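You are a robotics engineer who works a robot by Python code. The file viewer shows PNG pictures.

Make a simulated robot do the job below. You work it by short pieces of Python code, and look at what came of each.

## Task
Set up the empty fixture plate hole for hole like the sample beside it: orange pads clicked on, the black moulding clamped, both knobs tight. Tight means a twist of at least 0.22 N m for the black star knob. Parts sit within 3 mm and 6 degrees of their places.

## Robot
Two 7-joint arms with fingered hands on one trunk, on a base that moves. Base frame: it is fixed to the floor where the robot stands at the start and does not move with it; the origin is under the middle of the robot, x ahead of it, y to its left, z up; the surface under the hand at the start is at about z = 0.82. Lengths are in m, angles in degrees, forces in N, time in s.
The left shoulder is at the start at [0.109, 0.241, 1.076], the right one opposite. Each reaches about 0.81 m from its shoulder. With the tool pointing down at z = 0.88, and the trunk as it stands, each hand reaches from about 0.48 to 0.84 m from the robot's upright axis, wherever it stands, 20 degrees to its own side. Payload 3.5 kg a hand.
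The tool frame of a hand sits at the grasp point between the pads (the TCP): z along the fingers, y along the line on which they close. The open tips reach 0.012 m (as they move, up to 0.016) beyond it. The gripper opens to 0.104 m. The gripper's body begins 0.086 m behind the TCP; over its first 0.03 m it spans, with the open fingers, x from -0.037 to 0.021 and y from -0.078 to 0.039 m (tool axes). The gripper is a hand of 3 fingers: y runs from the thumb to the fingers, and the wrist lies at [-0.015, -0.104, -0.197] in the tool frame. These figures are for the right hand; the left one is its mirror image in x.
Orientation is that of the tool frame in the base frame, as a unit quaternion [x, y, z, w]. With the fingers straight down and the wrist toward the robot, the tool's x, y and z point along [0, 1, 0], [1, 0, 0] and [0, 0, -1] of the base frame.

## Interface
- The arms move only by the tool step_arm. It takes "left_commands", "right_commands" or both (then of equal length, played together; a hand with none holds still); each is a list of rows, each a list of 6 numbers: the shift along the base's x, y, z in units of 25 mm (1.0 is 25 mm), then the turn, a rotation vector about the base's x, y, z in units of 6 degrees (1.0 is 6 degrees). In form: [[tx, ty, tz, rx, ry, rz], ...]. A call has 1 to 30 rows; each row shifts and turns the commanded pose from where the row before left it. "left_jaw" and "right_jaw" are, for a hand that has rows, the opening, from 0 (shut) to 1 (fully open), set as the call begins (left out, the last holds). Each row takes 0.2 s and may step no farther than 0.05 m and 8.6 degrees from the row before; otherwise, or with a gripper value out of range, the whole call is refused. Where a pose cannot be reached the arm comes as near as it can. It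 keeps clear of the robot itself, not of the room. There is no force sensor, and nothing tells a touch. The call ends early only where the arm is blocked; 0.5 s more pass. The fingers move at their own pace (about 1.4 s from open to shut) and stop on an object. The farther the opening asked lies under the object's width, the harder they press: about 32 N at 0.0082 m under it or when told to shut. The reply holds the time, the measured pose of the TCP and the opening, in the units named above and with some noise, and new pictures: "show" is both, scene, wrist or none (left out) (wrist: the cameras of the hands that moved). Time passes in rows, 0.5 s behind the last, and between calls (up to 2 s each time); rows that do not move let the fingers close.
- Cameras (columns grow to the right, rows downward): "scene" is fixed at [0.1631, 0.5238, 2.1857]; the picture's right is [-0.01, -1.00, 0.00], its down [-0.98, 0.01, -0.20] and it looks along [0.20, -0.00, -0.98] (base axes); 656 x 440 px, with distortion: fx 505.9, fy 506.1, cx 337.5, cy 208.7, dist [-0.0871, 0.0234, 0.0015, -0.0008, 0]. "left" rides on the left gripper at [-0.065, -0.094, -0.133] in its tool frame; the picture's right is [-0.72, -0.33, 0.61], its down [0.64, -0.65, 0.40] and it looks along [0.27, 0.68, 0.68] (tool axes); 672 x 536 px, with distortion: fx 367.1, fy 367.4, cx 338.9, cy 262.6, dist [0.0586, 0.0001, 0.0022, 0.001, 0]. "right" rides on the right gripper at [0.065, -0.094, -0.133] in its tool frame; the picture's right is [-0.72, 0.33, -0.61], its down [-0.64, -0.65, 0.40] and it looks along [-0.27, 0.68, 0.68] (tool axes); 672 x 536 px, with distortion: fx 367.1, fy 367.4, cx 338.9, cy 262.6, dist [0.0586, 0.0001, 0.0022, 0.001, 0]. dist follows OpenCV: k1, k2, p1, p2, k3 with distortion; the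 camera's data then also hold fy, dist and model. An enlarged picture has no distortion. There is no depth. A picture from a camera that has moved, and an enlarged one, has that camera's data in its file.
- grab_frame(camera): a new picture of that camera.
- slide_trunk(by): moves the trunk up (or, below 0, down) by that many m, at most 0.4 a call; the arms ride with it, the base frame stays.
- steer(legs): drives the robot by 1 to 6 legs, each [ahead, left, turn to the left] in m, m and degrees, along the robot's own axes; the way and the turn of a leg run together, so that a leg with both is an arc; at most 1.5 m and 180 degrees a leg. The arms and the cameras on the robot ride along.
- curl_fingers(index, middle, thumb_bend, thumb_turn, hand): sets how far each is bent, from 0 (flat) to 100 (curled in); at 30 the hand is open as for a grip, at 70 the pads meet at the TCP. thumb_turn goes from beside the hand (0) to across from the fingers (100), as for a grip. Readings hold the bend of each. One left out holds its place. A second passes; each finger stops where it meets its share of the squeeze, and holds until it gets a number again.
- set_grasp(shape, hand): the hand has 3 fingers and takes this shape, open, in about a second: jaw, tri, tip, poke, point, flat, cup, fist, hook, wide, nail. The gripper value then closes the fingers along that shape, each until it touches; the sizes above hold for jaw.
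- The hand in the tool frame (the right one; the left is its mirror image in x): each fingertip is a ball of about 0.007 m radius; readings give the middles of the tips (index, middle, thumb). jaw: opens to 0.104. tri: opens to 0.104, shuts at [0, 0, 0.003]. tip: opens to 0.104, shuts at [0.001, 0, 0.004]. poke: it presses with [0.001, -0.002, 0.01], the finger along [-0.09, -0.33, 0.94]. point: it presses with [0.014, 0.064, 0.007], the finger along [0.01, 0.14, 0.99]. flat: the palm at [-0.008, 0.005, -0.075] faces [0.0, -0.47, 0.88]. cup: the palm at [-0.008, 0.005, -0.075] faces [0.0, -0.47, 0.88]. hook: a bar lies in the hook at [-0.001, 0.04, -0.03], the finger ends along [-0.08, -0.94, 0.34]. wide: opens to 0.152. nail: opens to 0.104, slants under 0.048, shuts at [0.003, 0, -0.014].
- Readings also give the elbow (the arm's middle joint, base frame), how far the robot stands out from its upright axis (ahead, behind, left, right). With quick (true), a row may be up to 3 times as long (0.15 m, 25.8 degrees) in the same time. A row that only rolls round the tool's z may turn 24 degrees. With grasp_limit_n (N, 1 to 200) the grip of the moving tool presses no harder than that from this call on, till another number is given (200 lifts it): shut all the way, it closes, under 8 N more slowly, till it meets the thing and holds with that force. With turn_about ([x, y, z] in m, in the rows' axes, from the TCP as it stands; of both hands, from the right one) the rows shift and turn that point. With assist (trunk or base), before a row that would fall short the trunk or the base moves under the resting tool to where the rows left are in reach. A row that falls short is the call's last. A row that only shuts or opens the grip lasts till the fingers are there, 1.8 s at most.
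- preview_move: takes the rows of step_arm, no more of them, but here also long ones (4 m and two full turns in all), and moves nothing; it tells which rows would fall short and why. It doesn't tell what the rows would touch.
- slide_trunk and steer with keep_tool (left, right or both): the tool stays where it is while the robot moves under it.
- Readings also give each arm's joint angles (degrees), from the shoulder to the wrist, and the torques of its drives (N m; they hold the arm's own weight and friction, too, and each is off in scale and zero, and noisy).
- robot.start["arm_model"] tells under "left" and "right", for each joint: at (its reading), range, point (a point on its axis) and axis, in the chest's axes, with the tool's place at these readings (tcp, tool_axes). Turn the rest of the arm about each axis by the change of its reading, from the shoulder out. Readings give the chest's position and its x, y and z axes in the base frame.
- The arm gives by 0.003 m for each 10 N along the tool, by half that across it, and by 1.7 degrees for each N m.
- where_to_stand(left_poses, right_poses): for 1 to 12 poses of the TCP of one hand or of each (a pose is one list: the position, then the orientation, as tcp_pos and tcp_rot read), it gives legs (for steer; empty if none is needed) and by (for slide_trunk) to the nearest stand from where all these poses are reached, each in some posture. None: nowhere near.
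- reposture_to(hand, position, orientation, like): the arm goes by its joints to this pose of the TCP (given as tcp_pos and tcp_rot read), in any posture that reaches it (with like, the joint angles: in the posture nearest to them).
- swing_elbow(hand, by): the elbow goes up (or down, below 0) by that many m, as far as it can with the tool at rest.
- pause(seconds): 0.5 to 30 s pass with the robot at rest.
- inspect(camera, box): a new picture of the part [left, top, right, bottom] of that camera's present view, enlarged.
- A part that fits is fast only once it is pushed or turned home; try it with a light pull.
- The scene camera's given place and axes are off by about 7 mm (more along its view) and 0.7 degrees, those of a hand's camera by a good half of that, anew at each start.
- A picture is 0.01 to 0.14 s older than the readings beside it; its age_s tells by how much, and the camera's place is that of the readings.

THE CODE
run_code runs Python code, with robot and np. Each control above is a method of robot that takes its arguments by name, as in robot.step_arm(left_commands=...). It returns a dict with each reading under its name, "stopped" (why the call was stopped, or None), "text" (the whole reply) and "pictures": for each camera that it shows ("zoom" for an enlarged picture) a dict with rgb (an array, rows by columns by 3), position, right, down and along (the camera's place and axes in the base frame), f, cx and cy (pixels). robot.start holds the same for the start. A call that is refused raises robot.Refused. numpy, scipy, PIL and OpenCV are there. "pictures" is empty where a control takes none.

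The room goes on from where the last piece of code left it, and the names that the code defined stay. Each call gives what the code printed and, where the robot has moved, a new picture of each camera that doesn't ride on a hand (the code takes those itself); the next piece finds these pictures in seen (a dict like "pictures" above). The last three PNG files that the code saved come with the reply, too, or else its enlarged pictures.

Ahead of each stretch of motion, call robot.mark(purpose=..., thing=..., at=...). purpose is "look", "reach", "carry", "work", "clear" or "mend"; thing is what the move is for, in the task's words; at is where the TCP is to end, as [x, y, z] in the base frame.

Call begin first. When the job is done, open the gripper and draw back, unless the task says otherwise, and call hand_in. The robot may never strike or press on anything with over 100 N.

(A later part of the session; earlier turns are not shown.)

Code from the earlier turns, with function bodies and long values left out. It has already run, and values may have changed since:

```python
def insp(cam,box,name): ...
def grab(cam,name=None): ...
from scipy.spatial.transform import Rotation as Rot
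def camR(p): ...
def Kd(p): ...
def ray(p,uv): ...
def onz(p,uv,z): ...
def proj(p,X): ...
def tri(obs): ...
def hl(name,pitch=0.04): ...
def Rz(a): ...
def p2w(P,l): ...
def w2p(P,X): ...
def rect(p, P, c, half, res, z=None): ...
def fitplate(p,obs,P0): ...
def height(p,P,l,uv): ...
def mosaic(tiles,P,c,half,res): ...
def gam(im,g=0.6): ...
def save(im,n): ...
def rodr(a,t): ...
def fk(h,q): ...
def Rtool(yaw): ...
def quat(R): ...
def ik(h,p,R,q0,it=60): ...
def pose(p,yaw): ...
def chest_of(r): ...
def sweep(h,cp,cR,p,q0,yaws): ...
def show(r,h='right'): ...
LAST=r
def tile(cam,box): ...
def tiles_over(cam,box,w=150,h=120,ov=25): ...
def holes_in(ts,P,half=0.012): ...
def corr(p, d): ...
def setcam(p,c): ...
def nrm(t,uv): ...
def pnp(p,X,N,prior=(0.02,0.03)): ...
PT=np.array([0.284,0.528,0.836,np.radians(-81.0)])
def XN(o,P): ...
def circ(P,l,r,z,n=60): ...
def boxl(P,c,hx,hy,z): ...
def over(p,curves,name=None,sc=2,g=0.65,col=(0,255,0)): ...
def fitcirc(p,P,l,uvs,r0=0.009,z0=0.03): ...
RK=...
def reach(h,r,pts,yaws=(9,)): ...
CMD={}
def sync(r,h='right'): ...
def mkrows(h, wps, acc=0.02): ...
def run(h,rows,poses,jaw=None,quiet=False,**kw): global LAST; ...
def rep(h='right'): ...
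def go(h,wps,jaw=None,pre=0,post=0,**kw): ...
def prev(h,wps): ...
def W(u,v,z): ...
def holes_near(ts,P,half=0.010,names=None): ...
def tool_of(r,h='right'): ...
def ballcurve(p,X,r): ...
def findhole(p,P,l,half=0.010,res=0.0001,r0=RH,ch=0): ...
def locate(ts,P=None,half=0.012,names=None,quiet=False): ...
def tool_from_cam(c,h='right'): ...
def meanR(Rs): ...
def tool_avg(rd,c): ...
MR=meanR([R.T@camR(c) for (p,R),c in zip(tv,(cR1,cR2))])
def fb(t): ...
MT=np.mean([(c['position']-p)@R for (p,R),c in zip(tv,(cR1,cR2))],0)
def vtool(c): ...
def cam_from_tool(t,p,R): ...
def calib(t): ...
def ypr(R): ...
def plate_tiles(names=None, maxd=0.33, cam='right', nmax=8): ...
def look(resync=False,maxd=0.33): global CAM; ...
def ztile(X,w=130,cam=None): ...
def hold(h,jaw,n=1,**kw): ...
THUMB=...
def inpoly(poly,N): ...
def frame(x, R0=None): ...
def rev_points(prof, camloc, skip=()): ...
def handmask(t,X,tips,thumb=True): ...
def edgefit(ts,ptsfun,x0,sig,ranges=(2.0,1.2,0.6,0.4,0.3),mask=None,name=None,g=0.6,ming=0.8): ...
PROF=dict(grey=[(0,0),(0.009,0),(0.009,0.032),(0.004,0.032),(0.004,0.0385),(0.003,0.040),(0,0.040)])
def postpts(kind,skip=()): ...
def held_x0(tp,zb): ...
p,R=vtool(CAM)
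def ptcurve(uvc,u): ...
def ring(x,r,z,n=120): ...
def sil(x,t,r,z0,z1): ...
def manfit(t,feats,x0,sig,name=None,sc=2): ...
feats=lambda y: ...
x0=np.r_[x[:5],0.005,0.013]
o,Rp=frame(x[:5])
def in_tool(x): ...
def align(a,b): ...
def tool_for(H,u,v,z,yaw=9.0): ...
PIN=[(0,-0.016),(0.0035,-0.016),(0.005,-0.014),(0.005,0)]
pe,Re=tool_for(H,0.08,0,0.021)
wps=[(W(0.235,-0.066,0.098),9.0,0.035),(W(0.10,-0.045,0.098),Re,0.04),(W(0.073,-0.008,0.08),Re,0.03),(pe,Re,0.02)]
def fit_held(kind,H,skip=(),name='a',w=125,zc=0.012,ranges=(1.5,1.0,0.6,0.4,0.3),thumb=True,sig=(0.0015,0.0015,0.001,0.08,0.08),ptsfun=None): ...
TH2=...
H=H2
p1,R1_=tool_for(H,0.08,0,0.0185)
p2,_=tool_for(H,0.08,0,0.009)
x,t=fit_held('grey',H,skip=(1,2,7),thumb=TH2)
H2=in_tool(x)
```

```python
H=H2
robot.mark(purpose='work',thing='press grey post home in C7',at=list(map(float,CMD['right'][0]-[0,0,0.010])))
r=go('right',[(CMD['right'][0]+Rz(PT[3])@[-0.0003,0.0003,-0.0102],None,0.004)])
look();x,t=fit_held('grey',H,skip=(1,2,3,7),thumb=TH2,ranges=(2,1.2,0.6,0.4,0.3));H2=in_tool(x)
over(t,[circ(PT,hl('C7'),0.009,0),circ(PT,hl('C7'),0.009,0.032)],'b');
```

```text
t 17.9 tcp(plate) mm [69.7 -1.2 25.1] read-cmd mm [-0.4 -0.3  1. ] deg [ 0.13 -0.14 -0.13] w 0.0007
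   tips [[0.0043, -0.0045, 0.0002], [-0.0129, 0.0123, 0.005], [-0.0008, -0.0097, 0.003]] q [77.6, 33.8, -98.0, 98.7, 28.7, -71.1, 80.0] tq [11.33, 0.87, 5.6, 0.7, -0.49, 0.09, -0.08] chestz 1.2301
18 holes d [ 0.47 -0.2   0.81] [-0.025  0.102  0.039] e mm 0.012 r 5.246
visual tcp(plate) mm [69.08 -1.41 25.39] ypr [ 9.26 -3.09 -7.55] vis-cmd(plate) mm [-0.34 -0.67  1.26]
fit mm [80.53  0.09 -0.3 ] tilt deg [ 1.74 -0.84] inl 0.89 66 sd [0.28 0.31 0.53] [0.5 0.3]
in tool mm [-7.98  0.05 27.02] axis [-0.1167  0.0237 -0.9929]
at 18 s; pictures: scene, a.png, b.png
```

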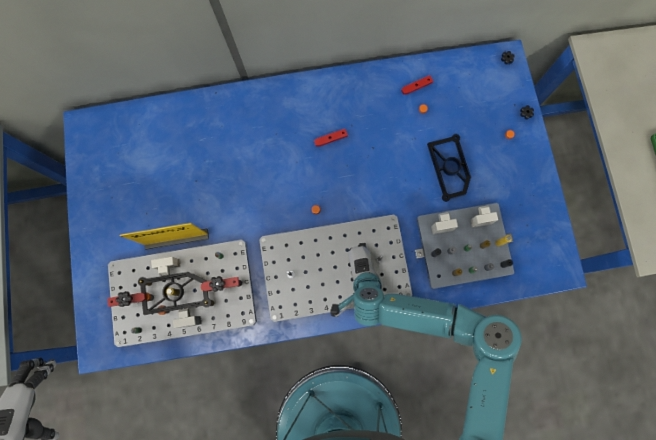

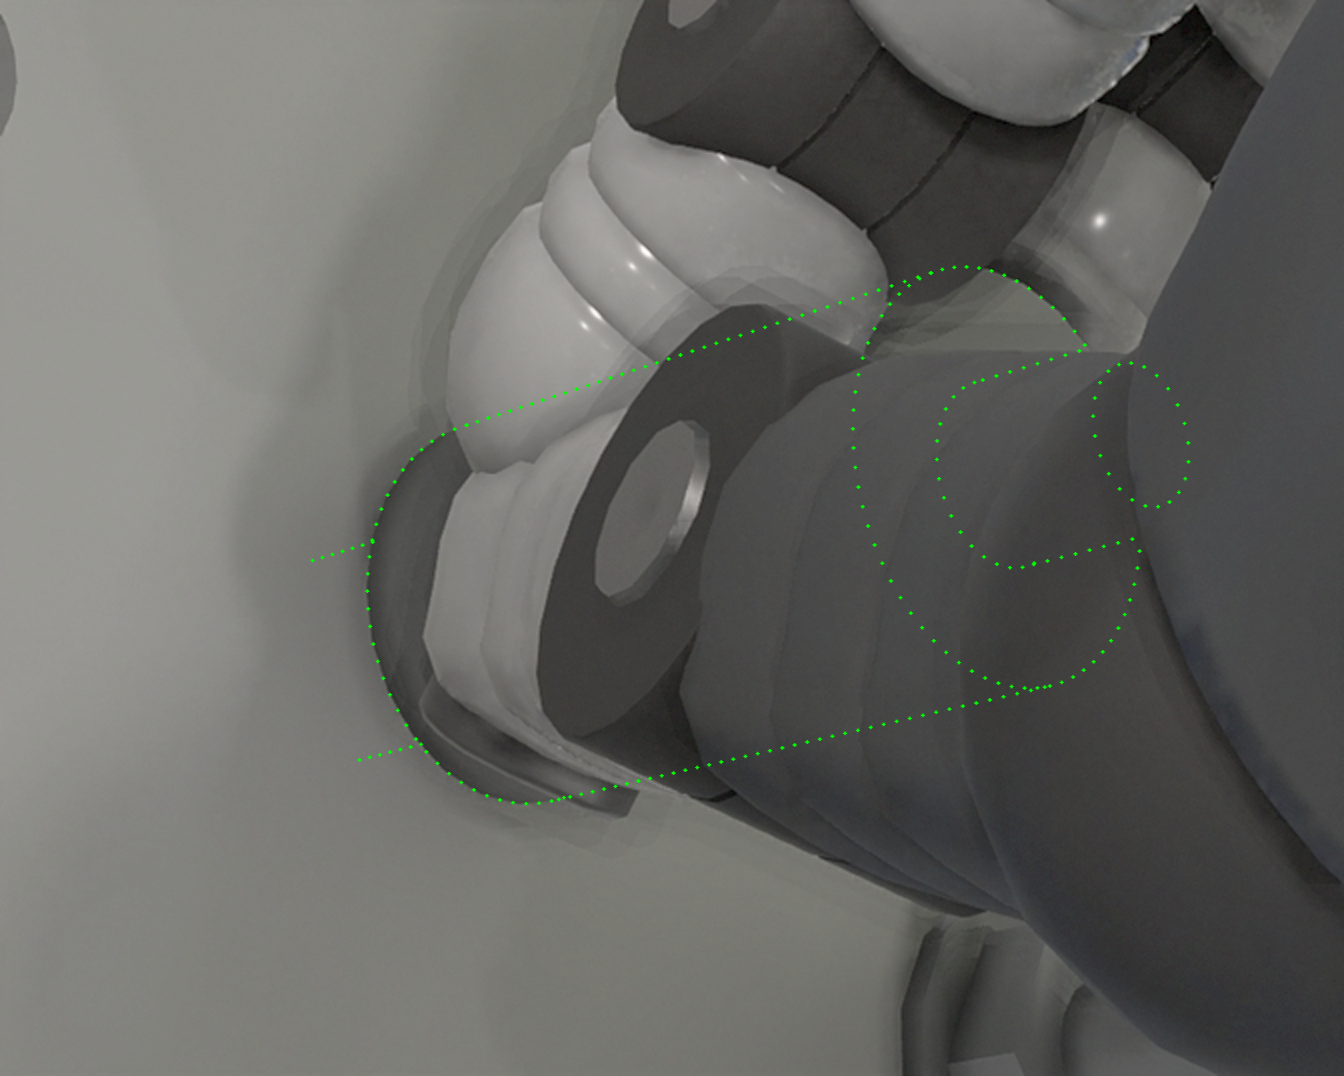

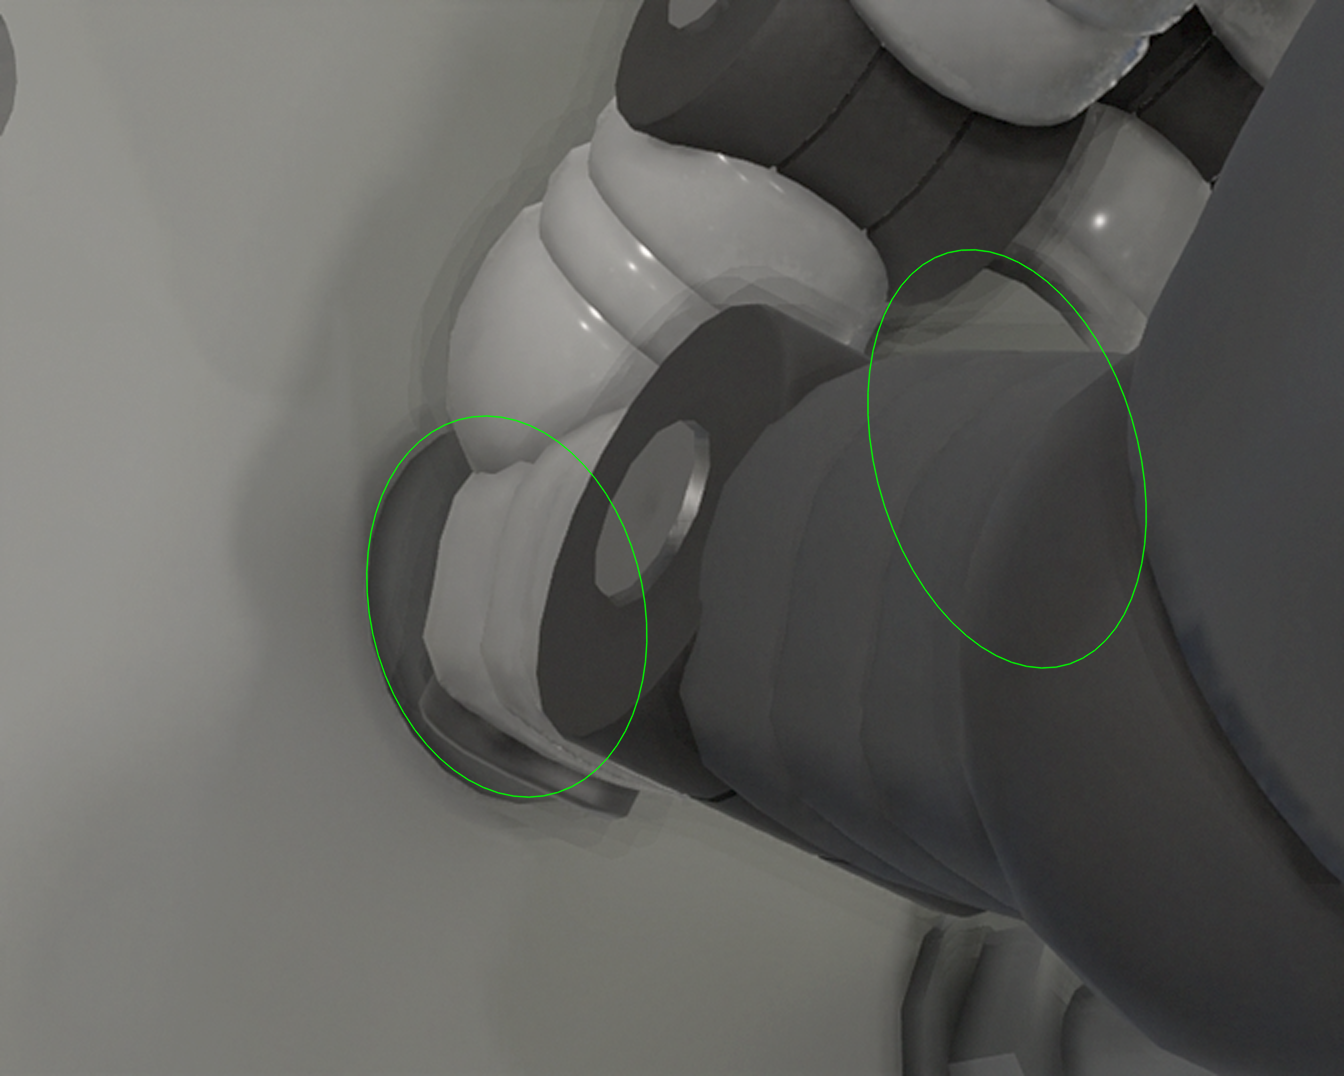

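```python
OFF=np.array([0.22,2.03,-1.2])/1000   # believed minus raw command, plate axes
def resync(rot=True):
    global OFF
    p,R=vtool(CAM);OFF=OFF+(p-CMD['right'][0])@Rz(PT[3]);CMD['right']=[p,R if rot else CMD['right'][1]];print('OFF',np.round(OFF*1000,2))
def preset(off):
    global OFF
    off=np.array(off)/1000;CMD['right'][0]=CMD['right'][0]+Rz(PT[3])@(off-OFF);OFF=off
def L3(): return w2p(PT,CMD['right'][0])
def mark(purpose,thing,at): robot.mark(purpose=purpose,thing=thing,at=[float(v) for v in at])
GX,GY=-0.003,-0.0005
def grip_pose(l,z,yaw=9.0,gx=None,gy=None):
    R=Rtool(yaw);return W(l[0],l[1],z)-R@[GX if gx is None else gx,GY if gy is None else gy,0],R
def release(jaw=0.33,up=0.10,thing='post'):
    l=L3();mark('clear',thing,W(l[0],l[1],up));return hold('right',jaw,quiet=True)
def nolook():
    global CAM
    c=grab('right');p,R=tool_avg(LAST,c);CAM=cam_from_tool(c,p,meanR([R,CMD['right'][1]]))
    p,R=vtool(CAM);print('read tcp(plate) mm',np.round(w2p(PT,p)*1000,2),'ypr',ypr(R),'read-cmd(plate)',np.round((p-CMD['right'][0])@Rz(PT[3])*1000,2))
def to_rack(key,z,thing,up=0.10,jaw=0.33,off=(0,0,0),yaw=9.0):
    preset(off);l=L3();pg,Rg=grip_pose(RK[key],z,yaw);g=w2p(PT,pg);mark('reach',thing,pg)
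    s=np.sign(g[0]-l[0])
    return go('right',[(W(l[0],l[1],up-0.025),None,0.03),(W(l[0]+0.02*s,l[1],up),Rg,0.04),(W(g[0]-0.02*s,g[1],up),Rg,0.045),(W(g[0],g[1],up-0.022),Rg,0.03),(pg,Rg,0.025)],jaw=jaw)
release()
r=to_rack('grey2',0.024,'grey post in the rack')
nolook()
def open_thumb(w):
    # mask of the thumb for an opening w, shifted from the one traced at 0.0104
    a=(np.array([0.0013,-0.0151,0.0032])-MT)@MR;b=(np.array(LAST['right_fingertips'][2])-MT)@MR
    return THUMB+(b[:2]/b[2]-a[:2]/a[2])*np.r_[np.ones(7),0.8,0.5,0.4,0.2,0,0,0,0,0][:,None]
def fit_rack(key,name='a',zc=0.02,w=135,skip=()):
    kind=key.rstrip('123');l=RK[key];prof=[(0,0)]+[q for q in PROF[kind][len(PIN):]]
    t=ztile(W(l[0],l[1],zc),w=w,cam=CAM);tips=LAST['right_fingertips'];th=open_thumb(0)
    x=edgefit(t,lambda c:rev_points(prof,c,skip),[l[0],l[1],-0.002,0,0],[0.003,0.003,0.0005,0.01,0.01],ranges=(3,2,1.2,0.6,0.4,0.3),mask=lambda t,X:handmask(t,X,tips,th),name=name)
    return x,in_tool(x)
x,Hr=fit_rack('grey2',skip=(4,))
```

```text
t 22.3 tcp(plate) mm [313.1  -9.4  21. ] read-cmd mm [ 0.3 -1.1 -3. ] deg [0.   0.   0.08] w 0.0361
   tips [[0.0061, 0.0247, 0.0039], [-0.0109, 0.0252, 0.0031], [-0.0005, -0.026, 0.0034]] q [75.9, 67.0, -95.6, 91.9, 51.6, -35.9, 47.4] tq [9.2, 3.16, 6.22, 0.76, -0.22, 0.44, -0.02] chestz 1.2306
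read tcp(plate) mm [313.03  -9.32  21.5 ] ypr [ 9.06 -0.02  0.03] read-cmd(plate) [ 1.03  0.18 -2.5 ]
fit mm [315.08  -8.98  -2.56] tilt deg [-0.13 -0.02] inl 0.92 225 sd [0.09 0.12 0.2 ] [0.12 0.09]
in tool mm [-2.06  0.33 24.05] axis [ 0.0009  0.0026 -1.    ]
at 22 s; pictures: scene, a.png
```

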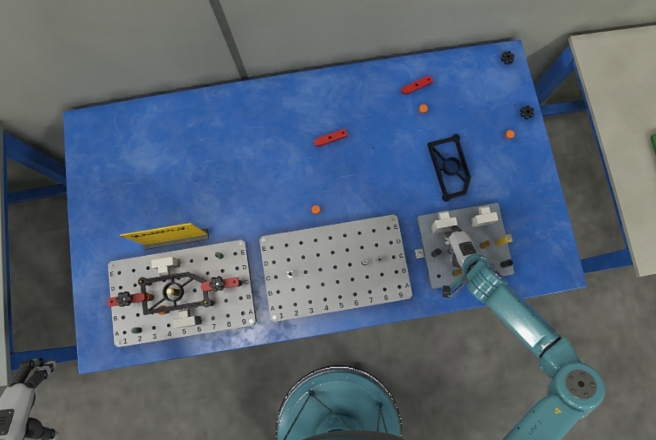

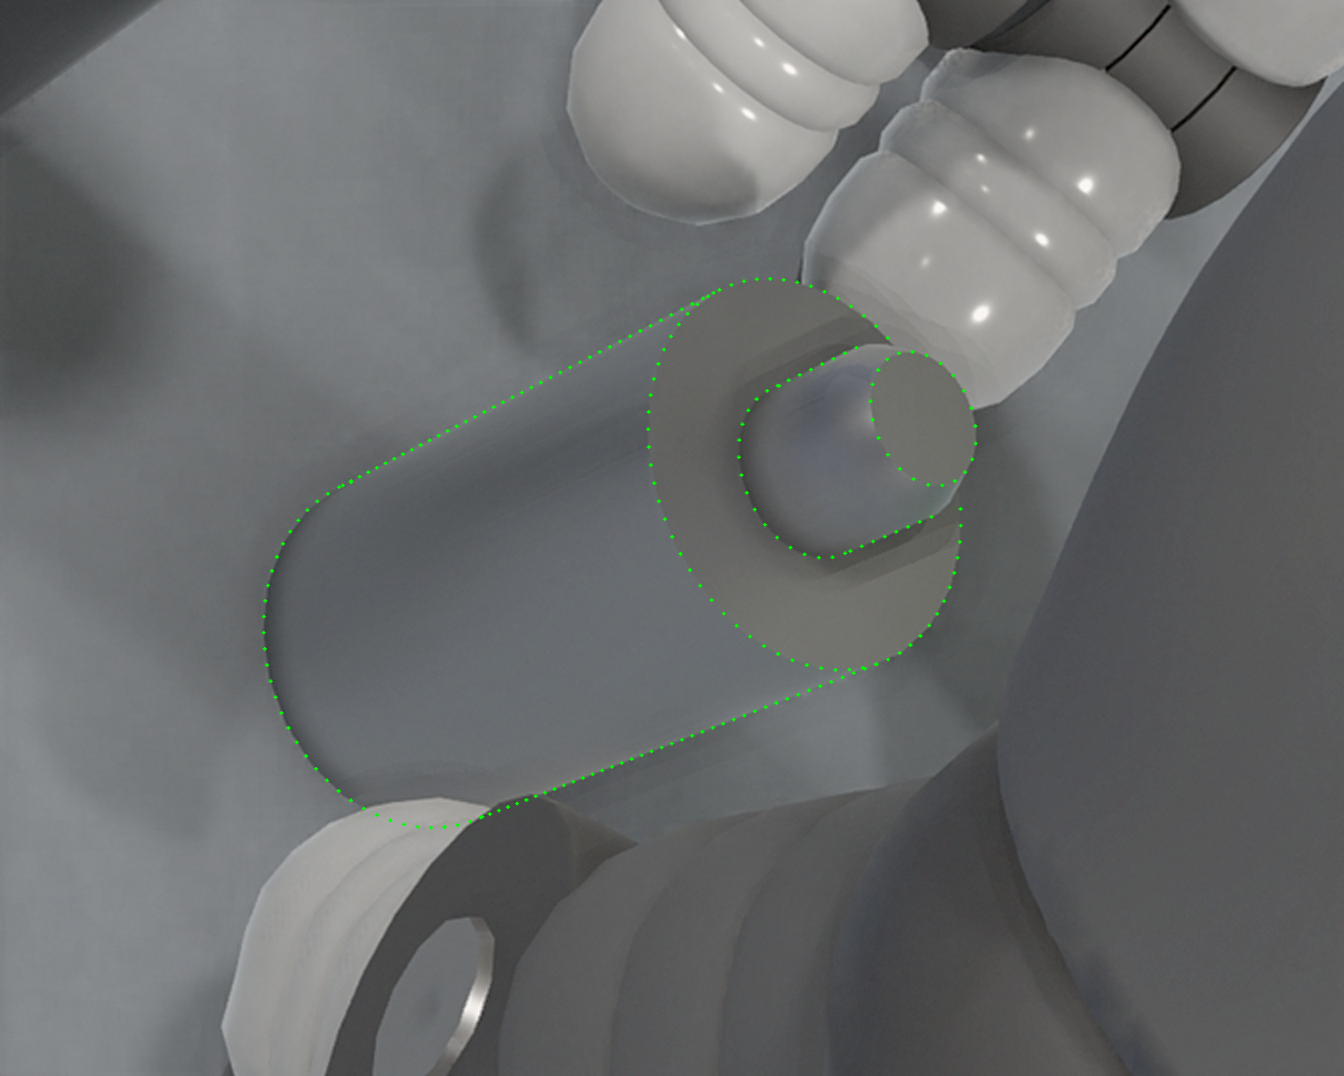

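```python
r=hold('right',0.101);print(r['right_bend'])
nolook()
x,t=fit_held('grey',Hr,skip=(1,2,3,7),zc=0.02);H=in_tool(x)
```

```text
t 23.6 tcp(plate) mm [310.3  -9.5  23. ] read-cmd mm [-0.2  1.6 -1. ] deg [0.16 0.01 0.08] w 0.0127
   tips [[0.0058, 0.0104, 0.0028], [-0.0123, 0.012, 0.0032], [0.0005, -0.0108, 0.0011]] q [75.9, 67.0, -95.6, 92.1, 51.5, -36.0, 47.5] tq [10.15, 4.38, 5.63, -0.3, -0.38, 0.22, -0.14] chestz 1.2306
[70.0, 66.0, 65.0, 100.0]
read tcp(plate) mm [310.85  -9.53  22.18] ypr [ 9.05 -0.05  0.05] read-cmd(plate) [-1.15 -0.03 -1.82]
fit mm [315.    -7.54  -1.5 ] tilt deg [ 2.46 -2.96] inl 0.66 119 sd [0.23 0.39 0.64] [0.31 0.21]
in tool mm [-4.18  1.96 23.67] axis [ 0.0526 -0.042  -0.9977]
at 24 s; pictures: scene, a.png
```

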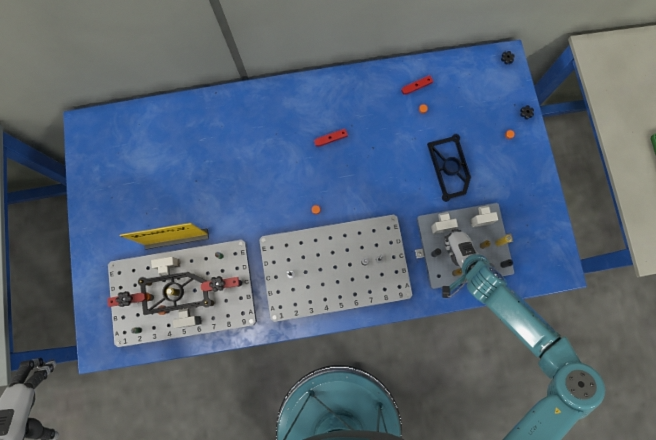

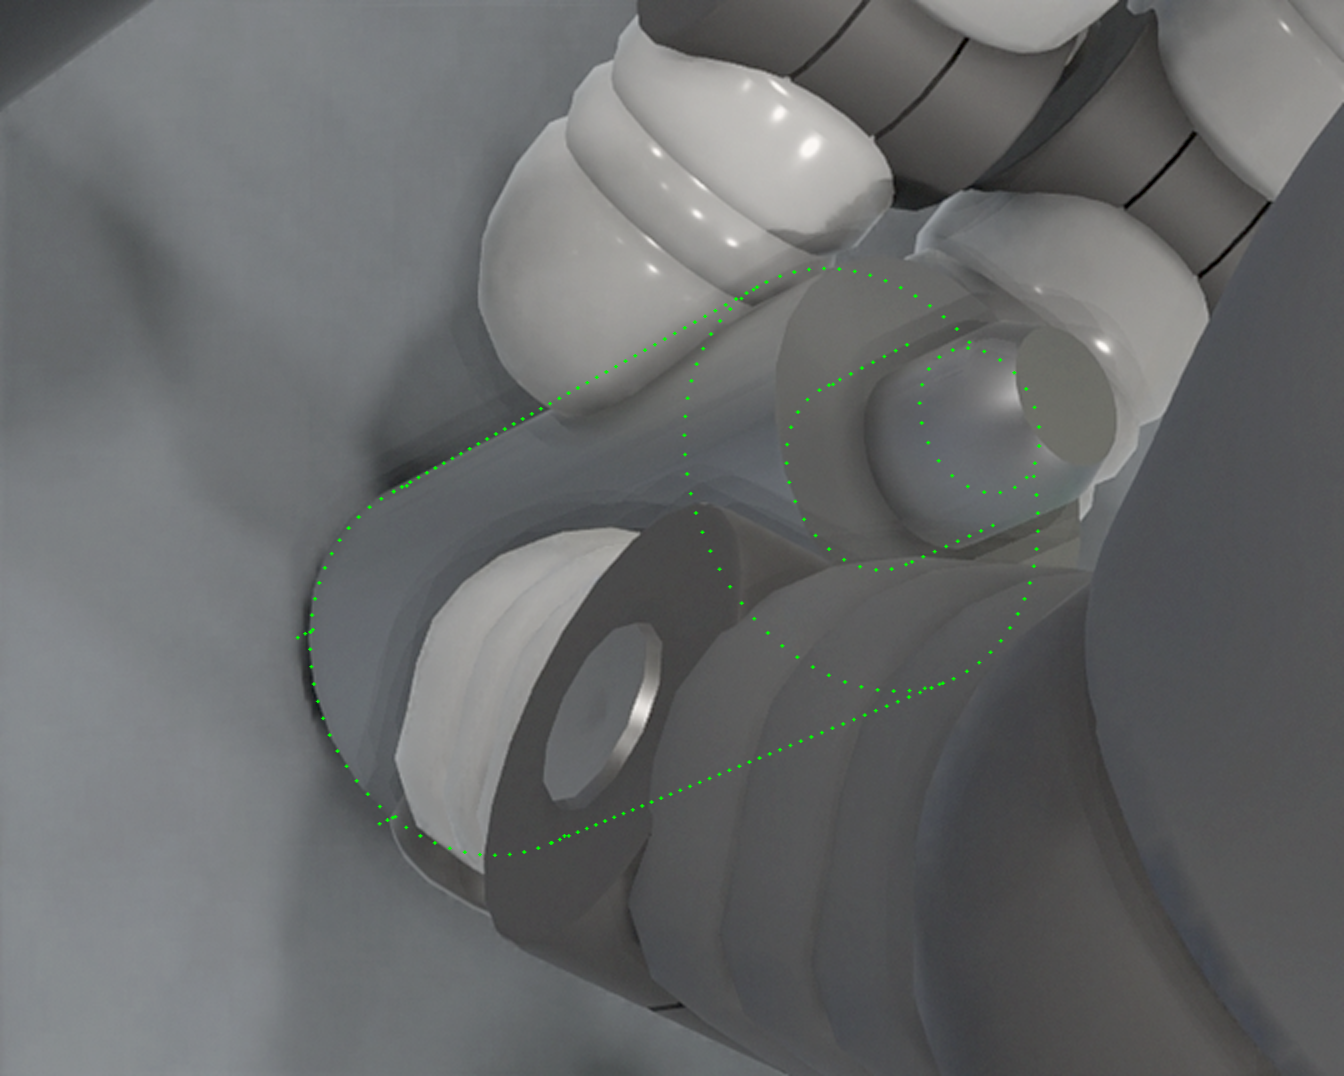

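```python
feats=lambda y:[(('c',0.009,0),[(310,635),(325,560),(360,512),(320,710),(350,770)]),(('c',0.009,0.032),[(777,390),(785,320),(810,275),(860,252),(930,272),(790,460),(820,530)]),
 (('c',0.004,0.032),[(867,430),(880,380),(885,495),(930,543)]),(('c',0.003,0.040),[(1016,380),(1050,327),(1117,420),(1085,464),(1035,435),(1100,360)]),(('s',0.009,0,0.03),[(450,460),(540,410)])]
x=manfit(t,feats,x,[0.004,0.004,0.002,0.2,0.2],'a');H=in_tool(x);print((H[0]+H[1][:,2]*0.021)*1000)
th=ztile(W(0.27,-0.07,-0.002),w=150,cam=CAM);print(findhole(th,PT,np.array([0.27,-0.07,-0.002]),half=0.011,r0=0.00545))
grab('right','b');
```

```text
fit [314.78  -7.76  -2.5 ] [-5.11  3.16] [] rms px 1.63 sd [0.15 0.25 0.4 ] [0.21 0.16] []
in tool mm [-3.96  1.74 24.67] axis [-0.0541  0.0899 -0.9945]
[-5.0928  3.6254  3.7909]
{'uv': array([333.9188, 252.794 ]), 'r': np.float64(0.005447020740458355), 'e': np.float64(1.7801521966675267e-05), 'off': array([-0.0011,  0.0011])}
at 24 s; pictures: a.png, b.png
```

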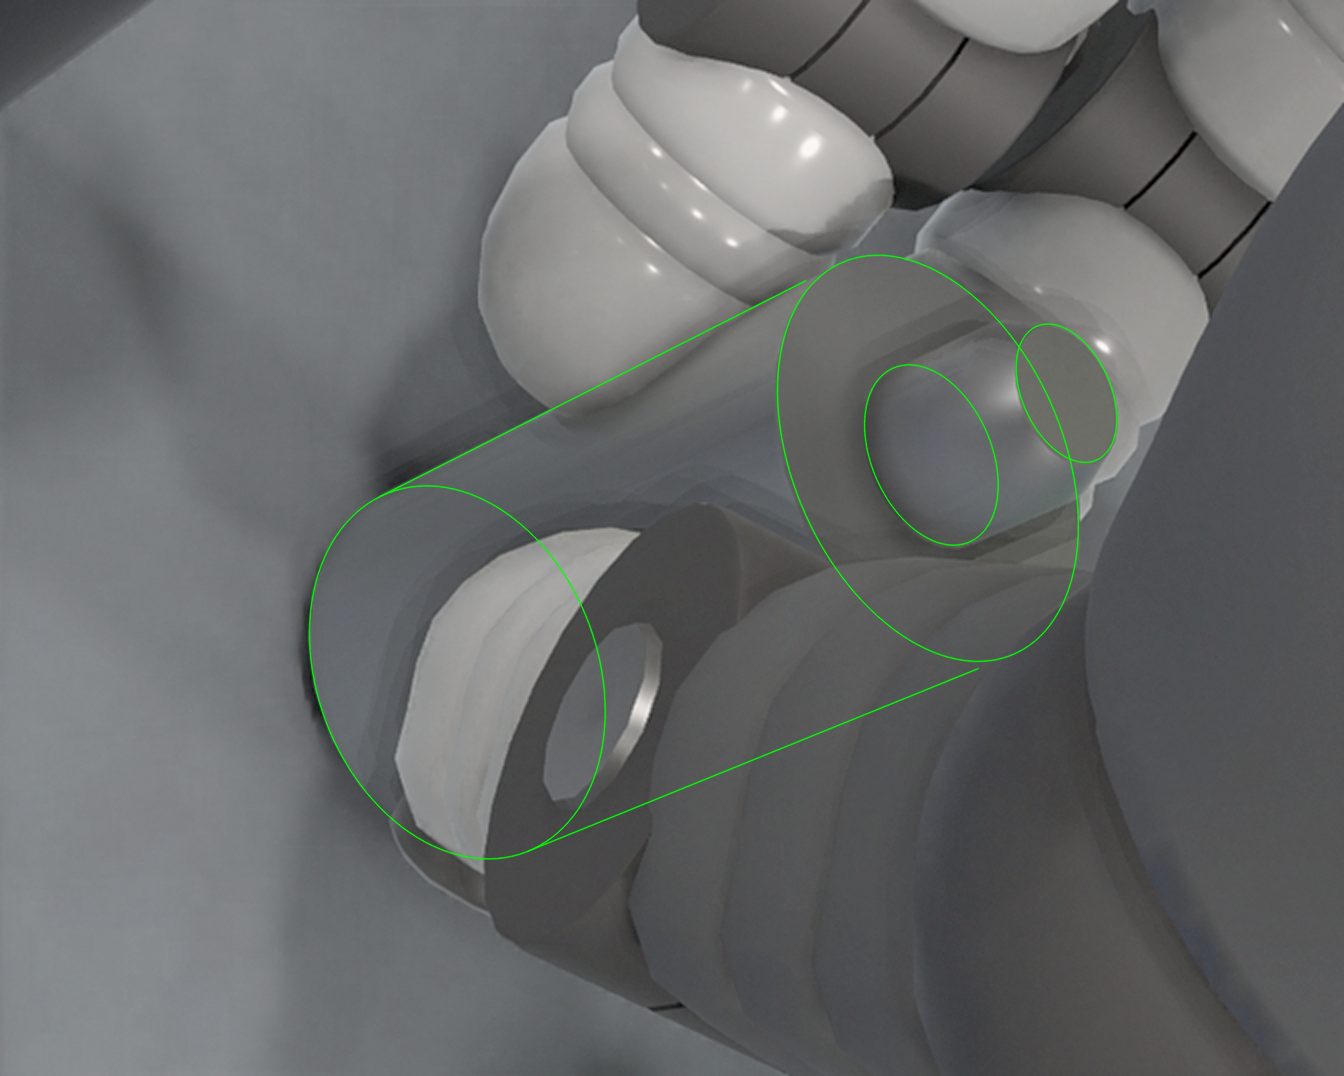

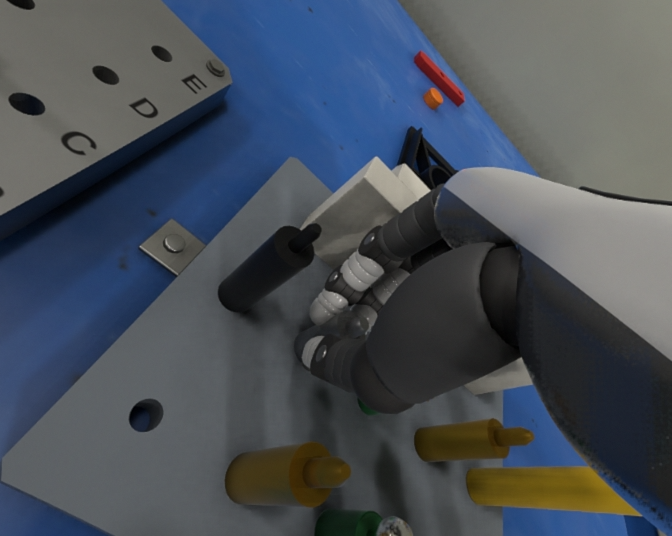

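```python
mark('carry','grey post to hole C3',W(-0.085,0,0.026))
d=Rz(PT[3])@[-0.002,-0.003,0];p0=CMD['right'][0]+d
r=go('right',[(p0+[0,0,0.0005],None,0.004),(p0+[0,0,0.02],None,0.008),(p0+[0,0,0.06],None,0.025)])
nolook()
def coarse(kind,H,skip,t,mask,n=5):
    pass
H0=(np.array([-0.005,0.0036,0.0245]),np.diag([1,-1,-1.]))
x,t=fit_held('grey',H0,skip=(1,7),zc=0.013,ranges=(3,2,1.2,0.6,0.4,0.3),sig=(0.003,0.003,0.001,0.1,0.1));H=in_tool(x)
```

```text
t 25.3 tcp(plate) mm [311.2 -11.8  84.5] read-cmd mm [ 0.9 -1.1  0.5] deg [ 0.01 -0.16  0.08] w 0.0132
   tips [[0.0058, 0.0104, 0.0028], [-0.0108, 0.0127, 0.0028], [0.0008, -0.0123, 0.0023]] q [81.4, 71.4, -92.0, 98.9, 57.5, -44.3, 42.7] tq [9.96, 2.06, 6.96, 0.5, -0.12, 0.49, -0.09] chestz 1.2306
read tcp(plate) mm [311.43 -12.36  83.91] ypr [ 9.03 -0.1   0.02] read-cmd(plate) [ 1.43  0.14 -0.09]
fit mm [316.07 -11.53  59.39] tilt deg [-1.87  1.56] inl 0.87 164 sd [0.14 0.24 0.35] [0.16 0.12]
in tool mm [-4.64  0.78 24.52] axis [-0.027   0.0345 -0.999 ]
at 25 s; pictures: scene, a.png
```

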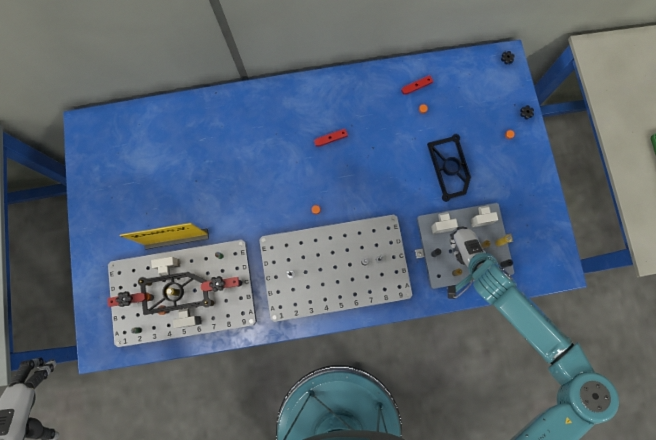

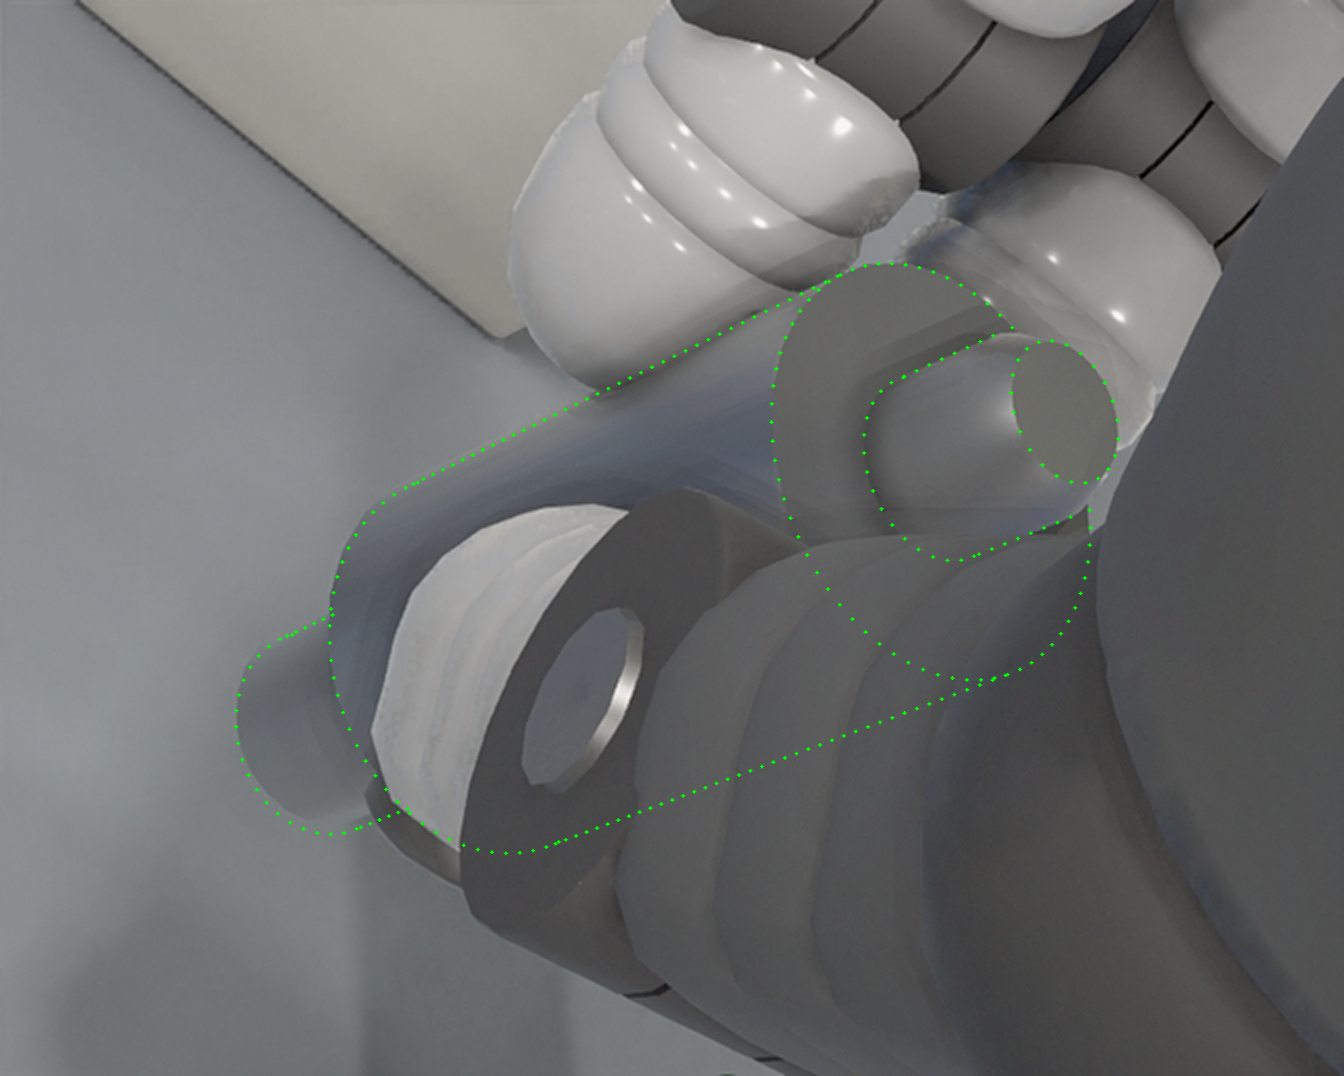

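```python
def carry(H,name,up=0.115,hover=0.021,off=(0.2,1.5,-1.2),yaw=9.0,via=-0.04):
    preset(off);l=L3();h=hl(name);pe,Re=tool_for(H,h[0],h[1],hover,yaw);g=w2p(PT,pe)
    wps=[(W(l[0],l[1],max(l[2],up-0.012)),None,0.03),(W(l[0]-0.03,l[1]+(via-l[1])*0.2,up),None,0.04)]
    if via is not None and g[0]<0.1: wps.append((W(0.12,via,up),None,0.045))
    wps+=[(W(g[0]+0.02,g[1],up-0.005),Re,0.045),(W(g[0],g[1],up-0.03),Re,0.03),(pe,Re,0.02)]
    return go('right',wps)
r=carry(H,'C3')
look();x,t=fit_held('grey',H,skip=(1,7),zc=0.008,w=135);H=in_tool(x)
```

```text
t 28.6 tcp(plate) mm [-86.5  -2.7  46.8] read-cmd mm [-1.3  1.   1.5] deg [-0.09  0.14  0.17] w 0.0113
   tips [[0.0051, 0.009, 0.0025], [-0.0109, 0.0128, 0.0048], [0.0, -0.0137, 0.003]] q [78.2, 11.4, -94.7, 85.2, 33.3, -75.5, 84.7] tq [13.23, -0.24, 5.58, 1.53, -0.68, 0.13, 0.01] chestz 1.2306
17 holes d [-0.16 -1.01 -0.3 ] [-0.009  0.034  0.008] e mm 0.015 r 5.245
visual tcp(plate) mm [-84.54  -2.07  45.16] ypr [ 9.26 -1.91 -1.52] vis-cmd(plate) mm [ 0.76 -0.44 -0.19]
fit mm [-79.05  -1.03  19.71] tilt deg [0.15 0.8 ] inl 0.92 160 sd [0.15 0.24 0.34] [0.16 0.12]
in tool mm [-4.82  0.17 25.6 ] axis [-0.0405  0.0305 -0.9987]
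at 29 s; pictures: scene, a.png
```

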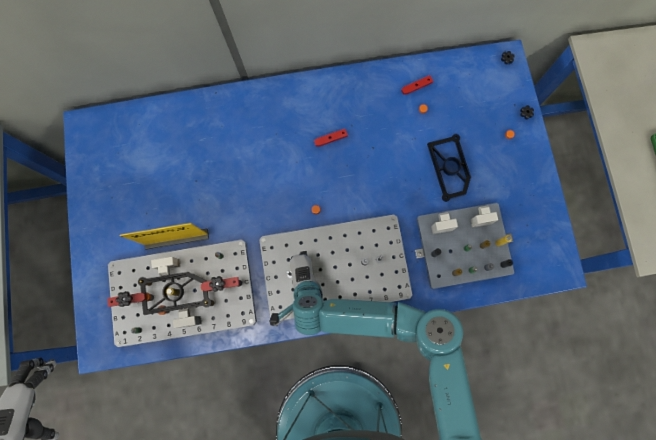

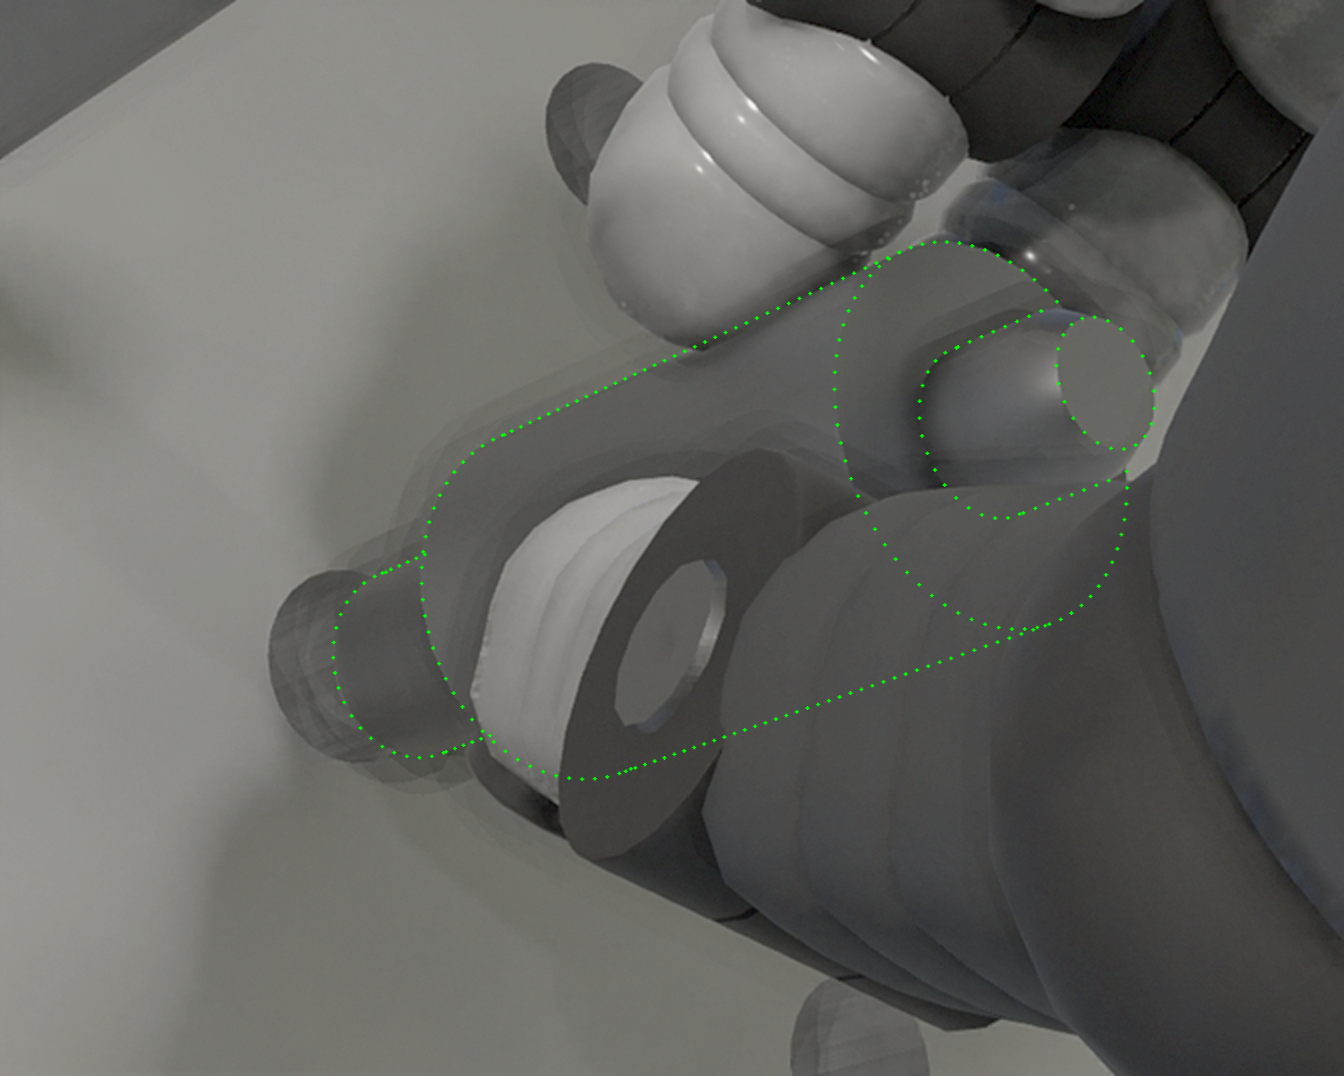

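```python
def insert(kind,name,H,skipA=(1,2,7),skipB=(1,2,3,7),yaw=9.0,zc=0.015,w=135,thumb=True,zmid=0.009,over_=0.0015):
    resync();h=hl(name);z0=w2p(PT,CMD['right'][0]+CMD['right'][1]@H[0])[2]
    p1,R1_=tool_for(H,h[0],h[1],min(z0,0.0195),yaw);p2,_=tool_for(H,h[0],h[1],zmid,yaw)
    go('right',[(p1,R1_,0.0025),(p1-[0,0,0.0005],R1_,0.0007),(p2,R1_,0.003)],quiet=True)
    look();x,t=fit_held(kind,H,skip=skipA,zc=zc,w=w,thumb=thumb,name='a');H2=in_tool(x)
    e=x[:2]-h[:2]
    if x[2]>zmid+0.0025 or np.linalg.norm(e)>0.0016 or np.abs(x[3:5]).max()>np.radians(4):
        print('NOT IN AS EXPECTED');return False,H2,x
    mark('work','press %s post home in %s'%(kind,name),CMD['right'][0]-[0,0,x[2]+over_])
    go('right',[(CMD['right'][0]+Rz(PT[3])@np.r_[-0.5*e,-x[2]-over_],None,0.004)])
    look();x,t=fit_held(kind,H2,skip=skipB,zc=zc,w=w,thumb=thumb,name='b',ranges=(2,1.2,0.6,0.4,0.3));H2=in_tool(x)
    return abs(x[2])<0.0012,H2,x
ok,H,x=insert('grey','C3',H);print(ok)
```

```text
OFF [ 0.96  1.06 -1.39]
15 holes d [ 1.57 -0.41  0.44] [ 0.004 -0.014 -0.024] e mm 0.013 r 5.245
visual tcp(plate) mm [-85.11  -0.78  33.42] ypr [ 8.81 -1.74 -2.28] vis-cmd(plate) mm [ 0.74  0.17 -0.95]
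fit mm [-79.22   0.27   7.89] tilt deg [-0.33  0.66] inl 0.86 144 sd [0.15 0.24 0.35] [0.18 0.14]
in tool mm [-4.87  0.29 25.77] axis [-0.0512  0.0361 -0.998 ]
t 31.2 tcp(plate) mm [-86.9  -1.7  25.3] read-cmd mm [-0.7  0.6  0.3] deg [ 0.   -0.11 -0.4 ] w 0.0129
   tips [[0.0058, 0.0099, 0.0041], [-0.0109, 0.0128, 0.0048], [-0.0004, -0.0139, 0.0031]] q [77.1, 9.6, -96.7, 81.7, 32.4, -73.9, 85.7] tq [12.54, -1.48, 4.86, 1.55, -0.12, 0.12, -0.08] chestz 1.229
16 holes d [1.05 0.28 1.07] [-0.011  0.042  0.02 ] e mm 0.011 r 5.246
visual tcp(plate) mm [-86.13  -0.83  24.76] ypr [ 8.78 -1.84 -2.31] vis-cmd(plate) mm [ 0.11  0.25 -0.22]
fit mm [-79.99   0.16  -0.51] tilt deg [ 0.15 -0.03] inl 0.93 137 sd [0.14 0.23 0.33] [0.17 0.13]
in tool mm [-5.11  0.21 25.52] axis [-0.0399  0.0294 -0.9988]
True
at 31 s; pictures: scene, a.png, b.png
```

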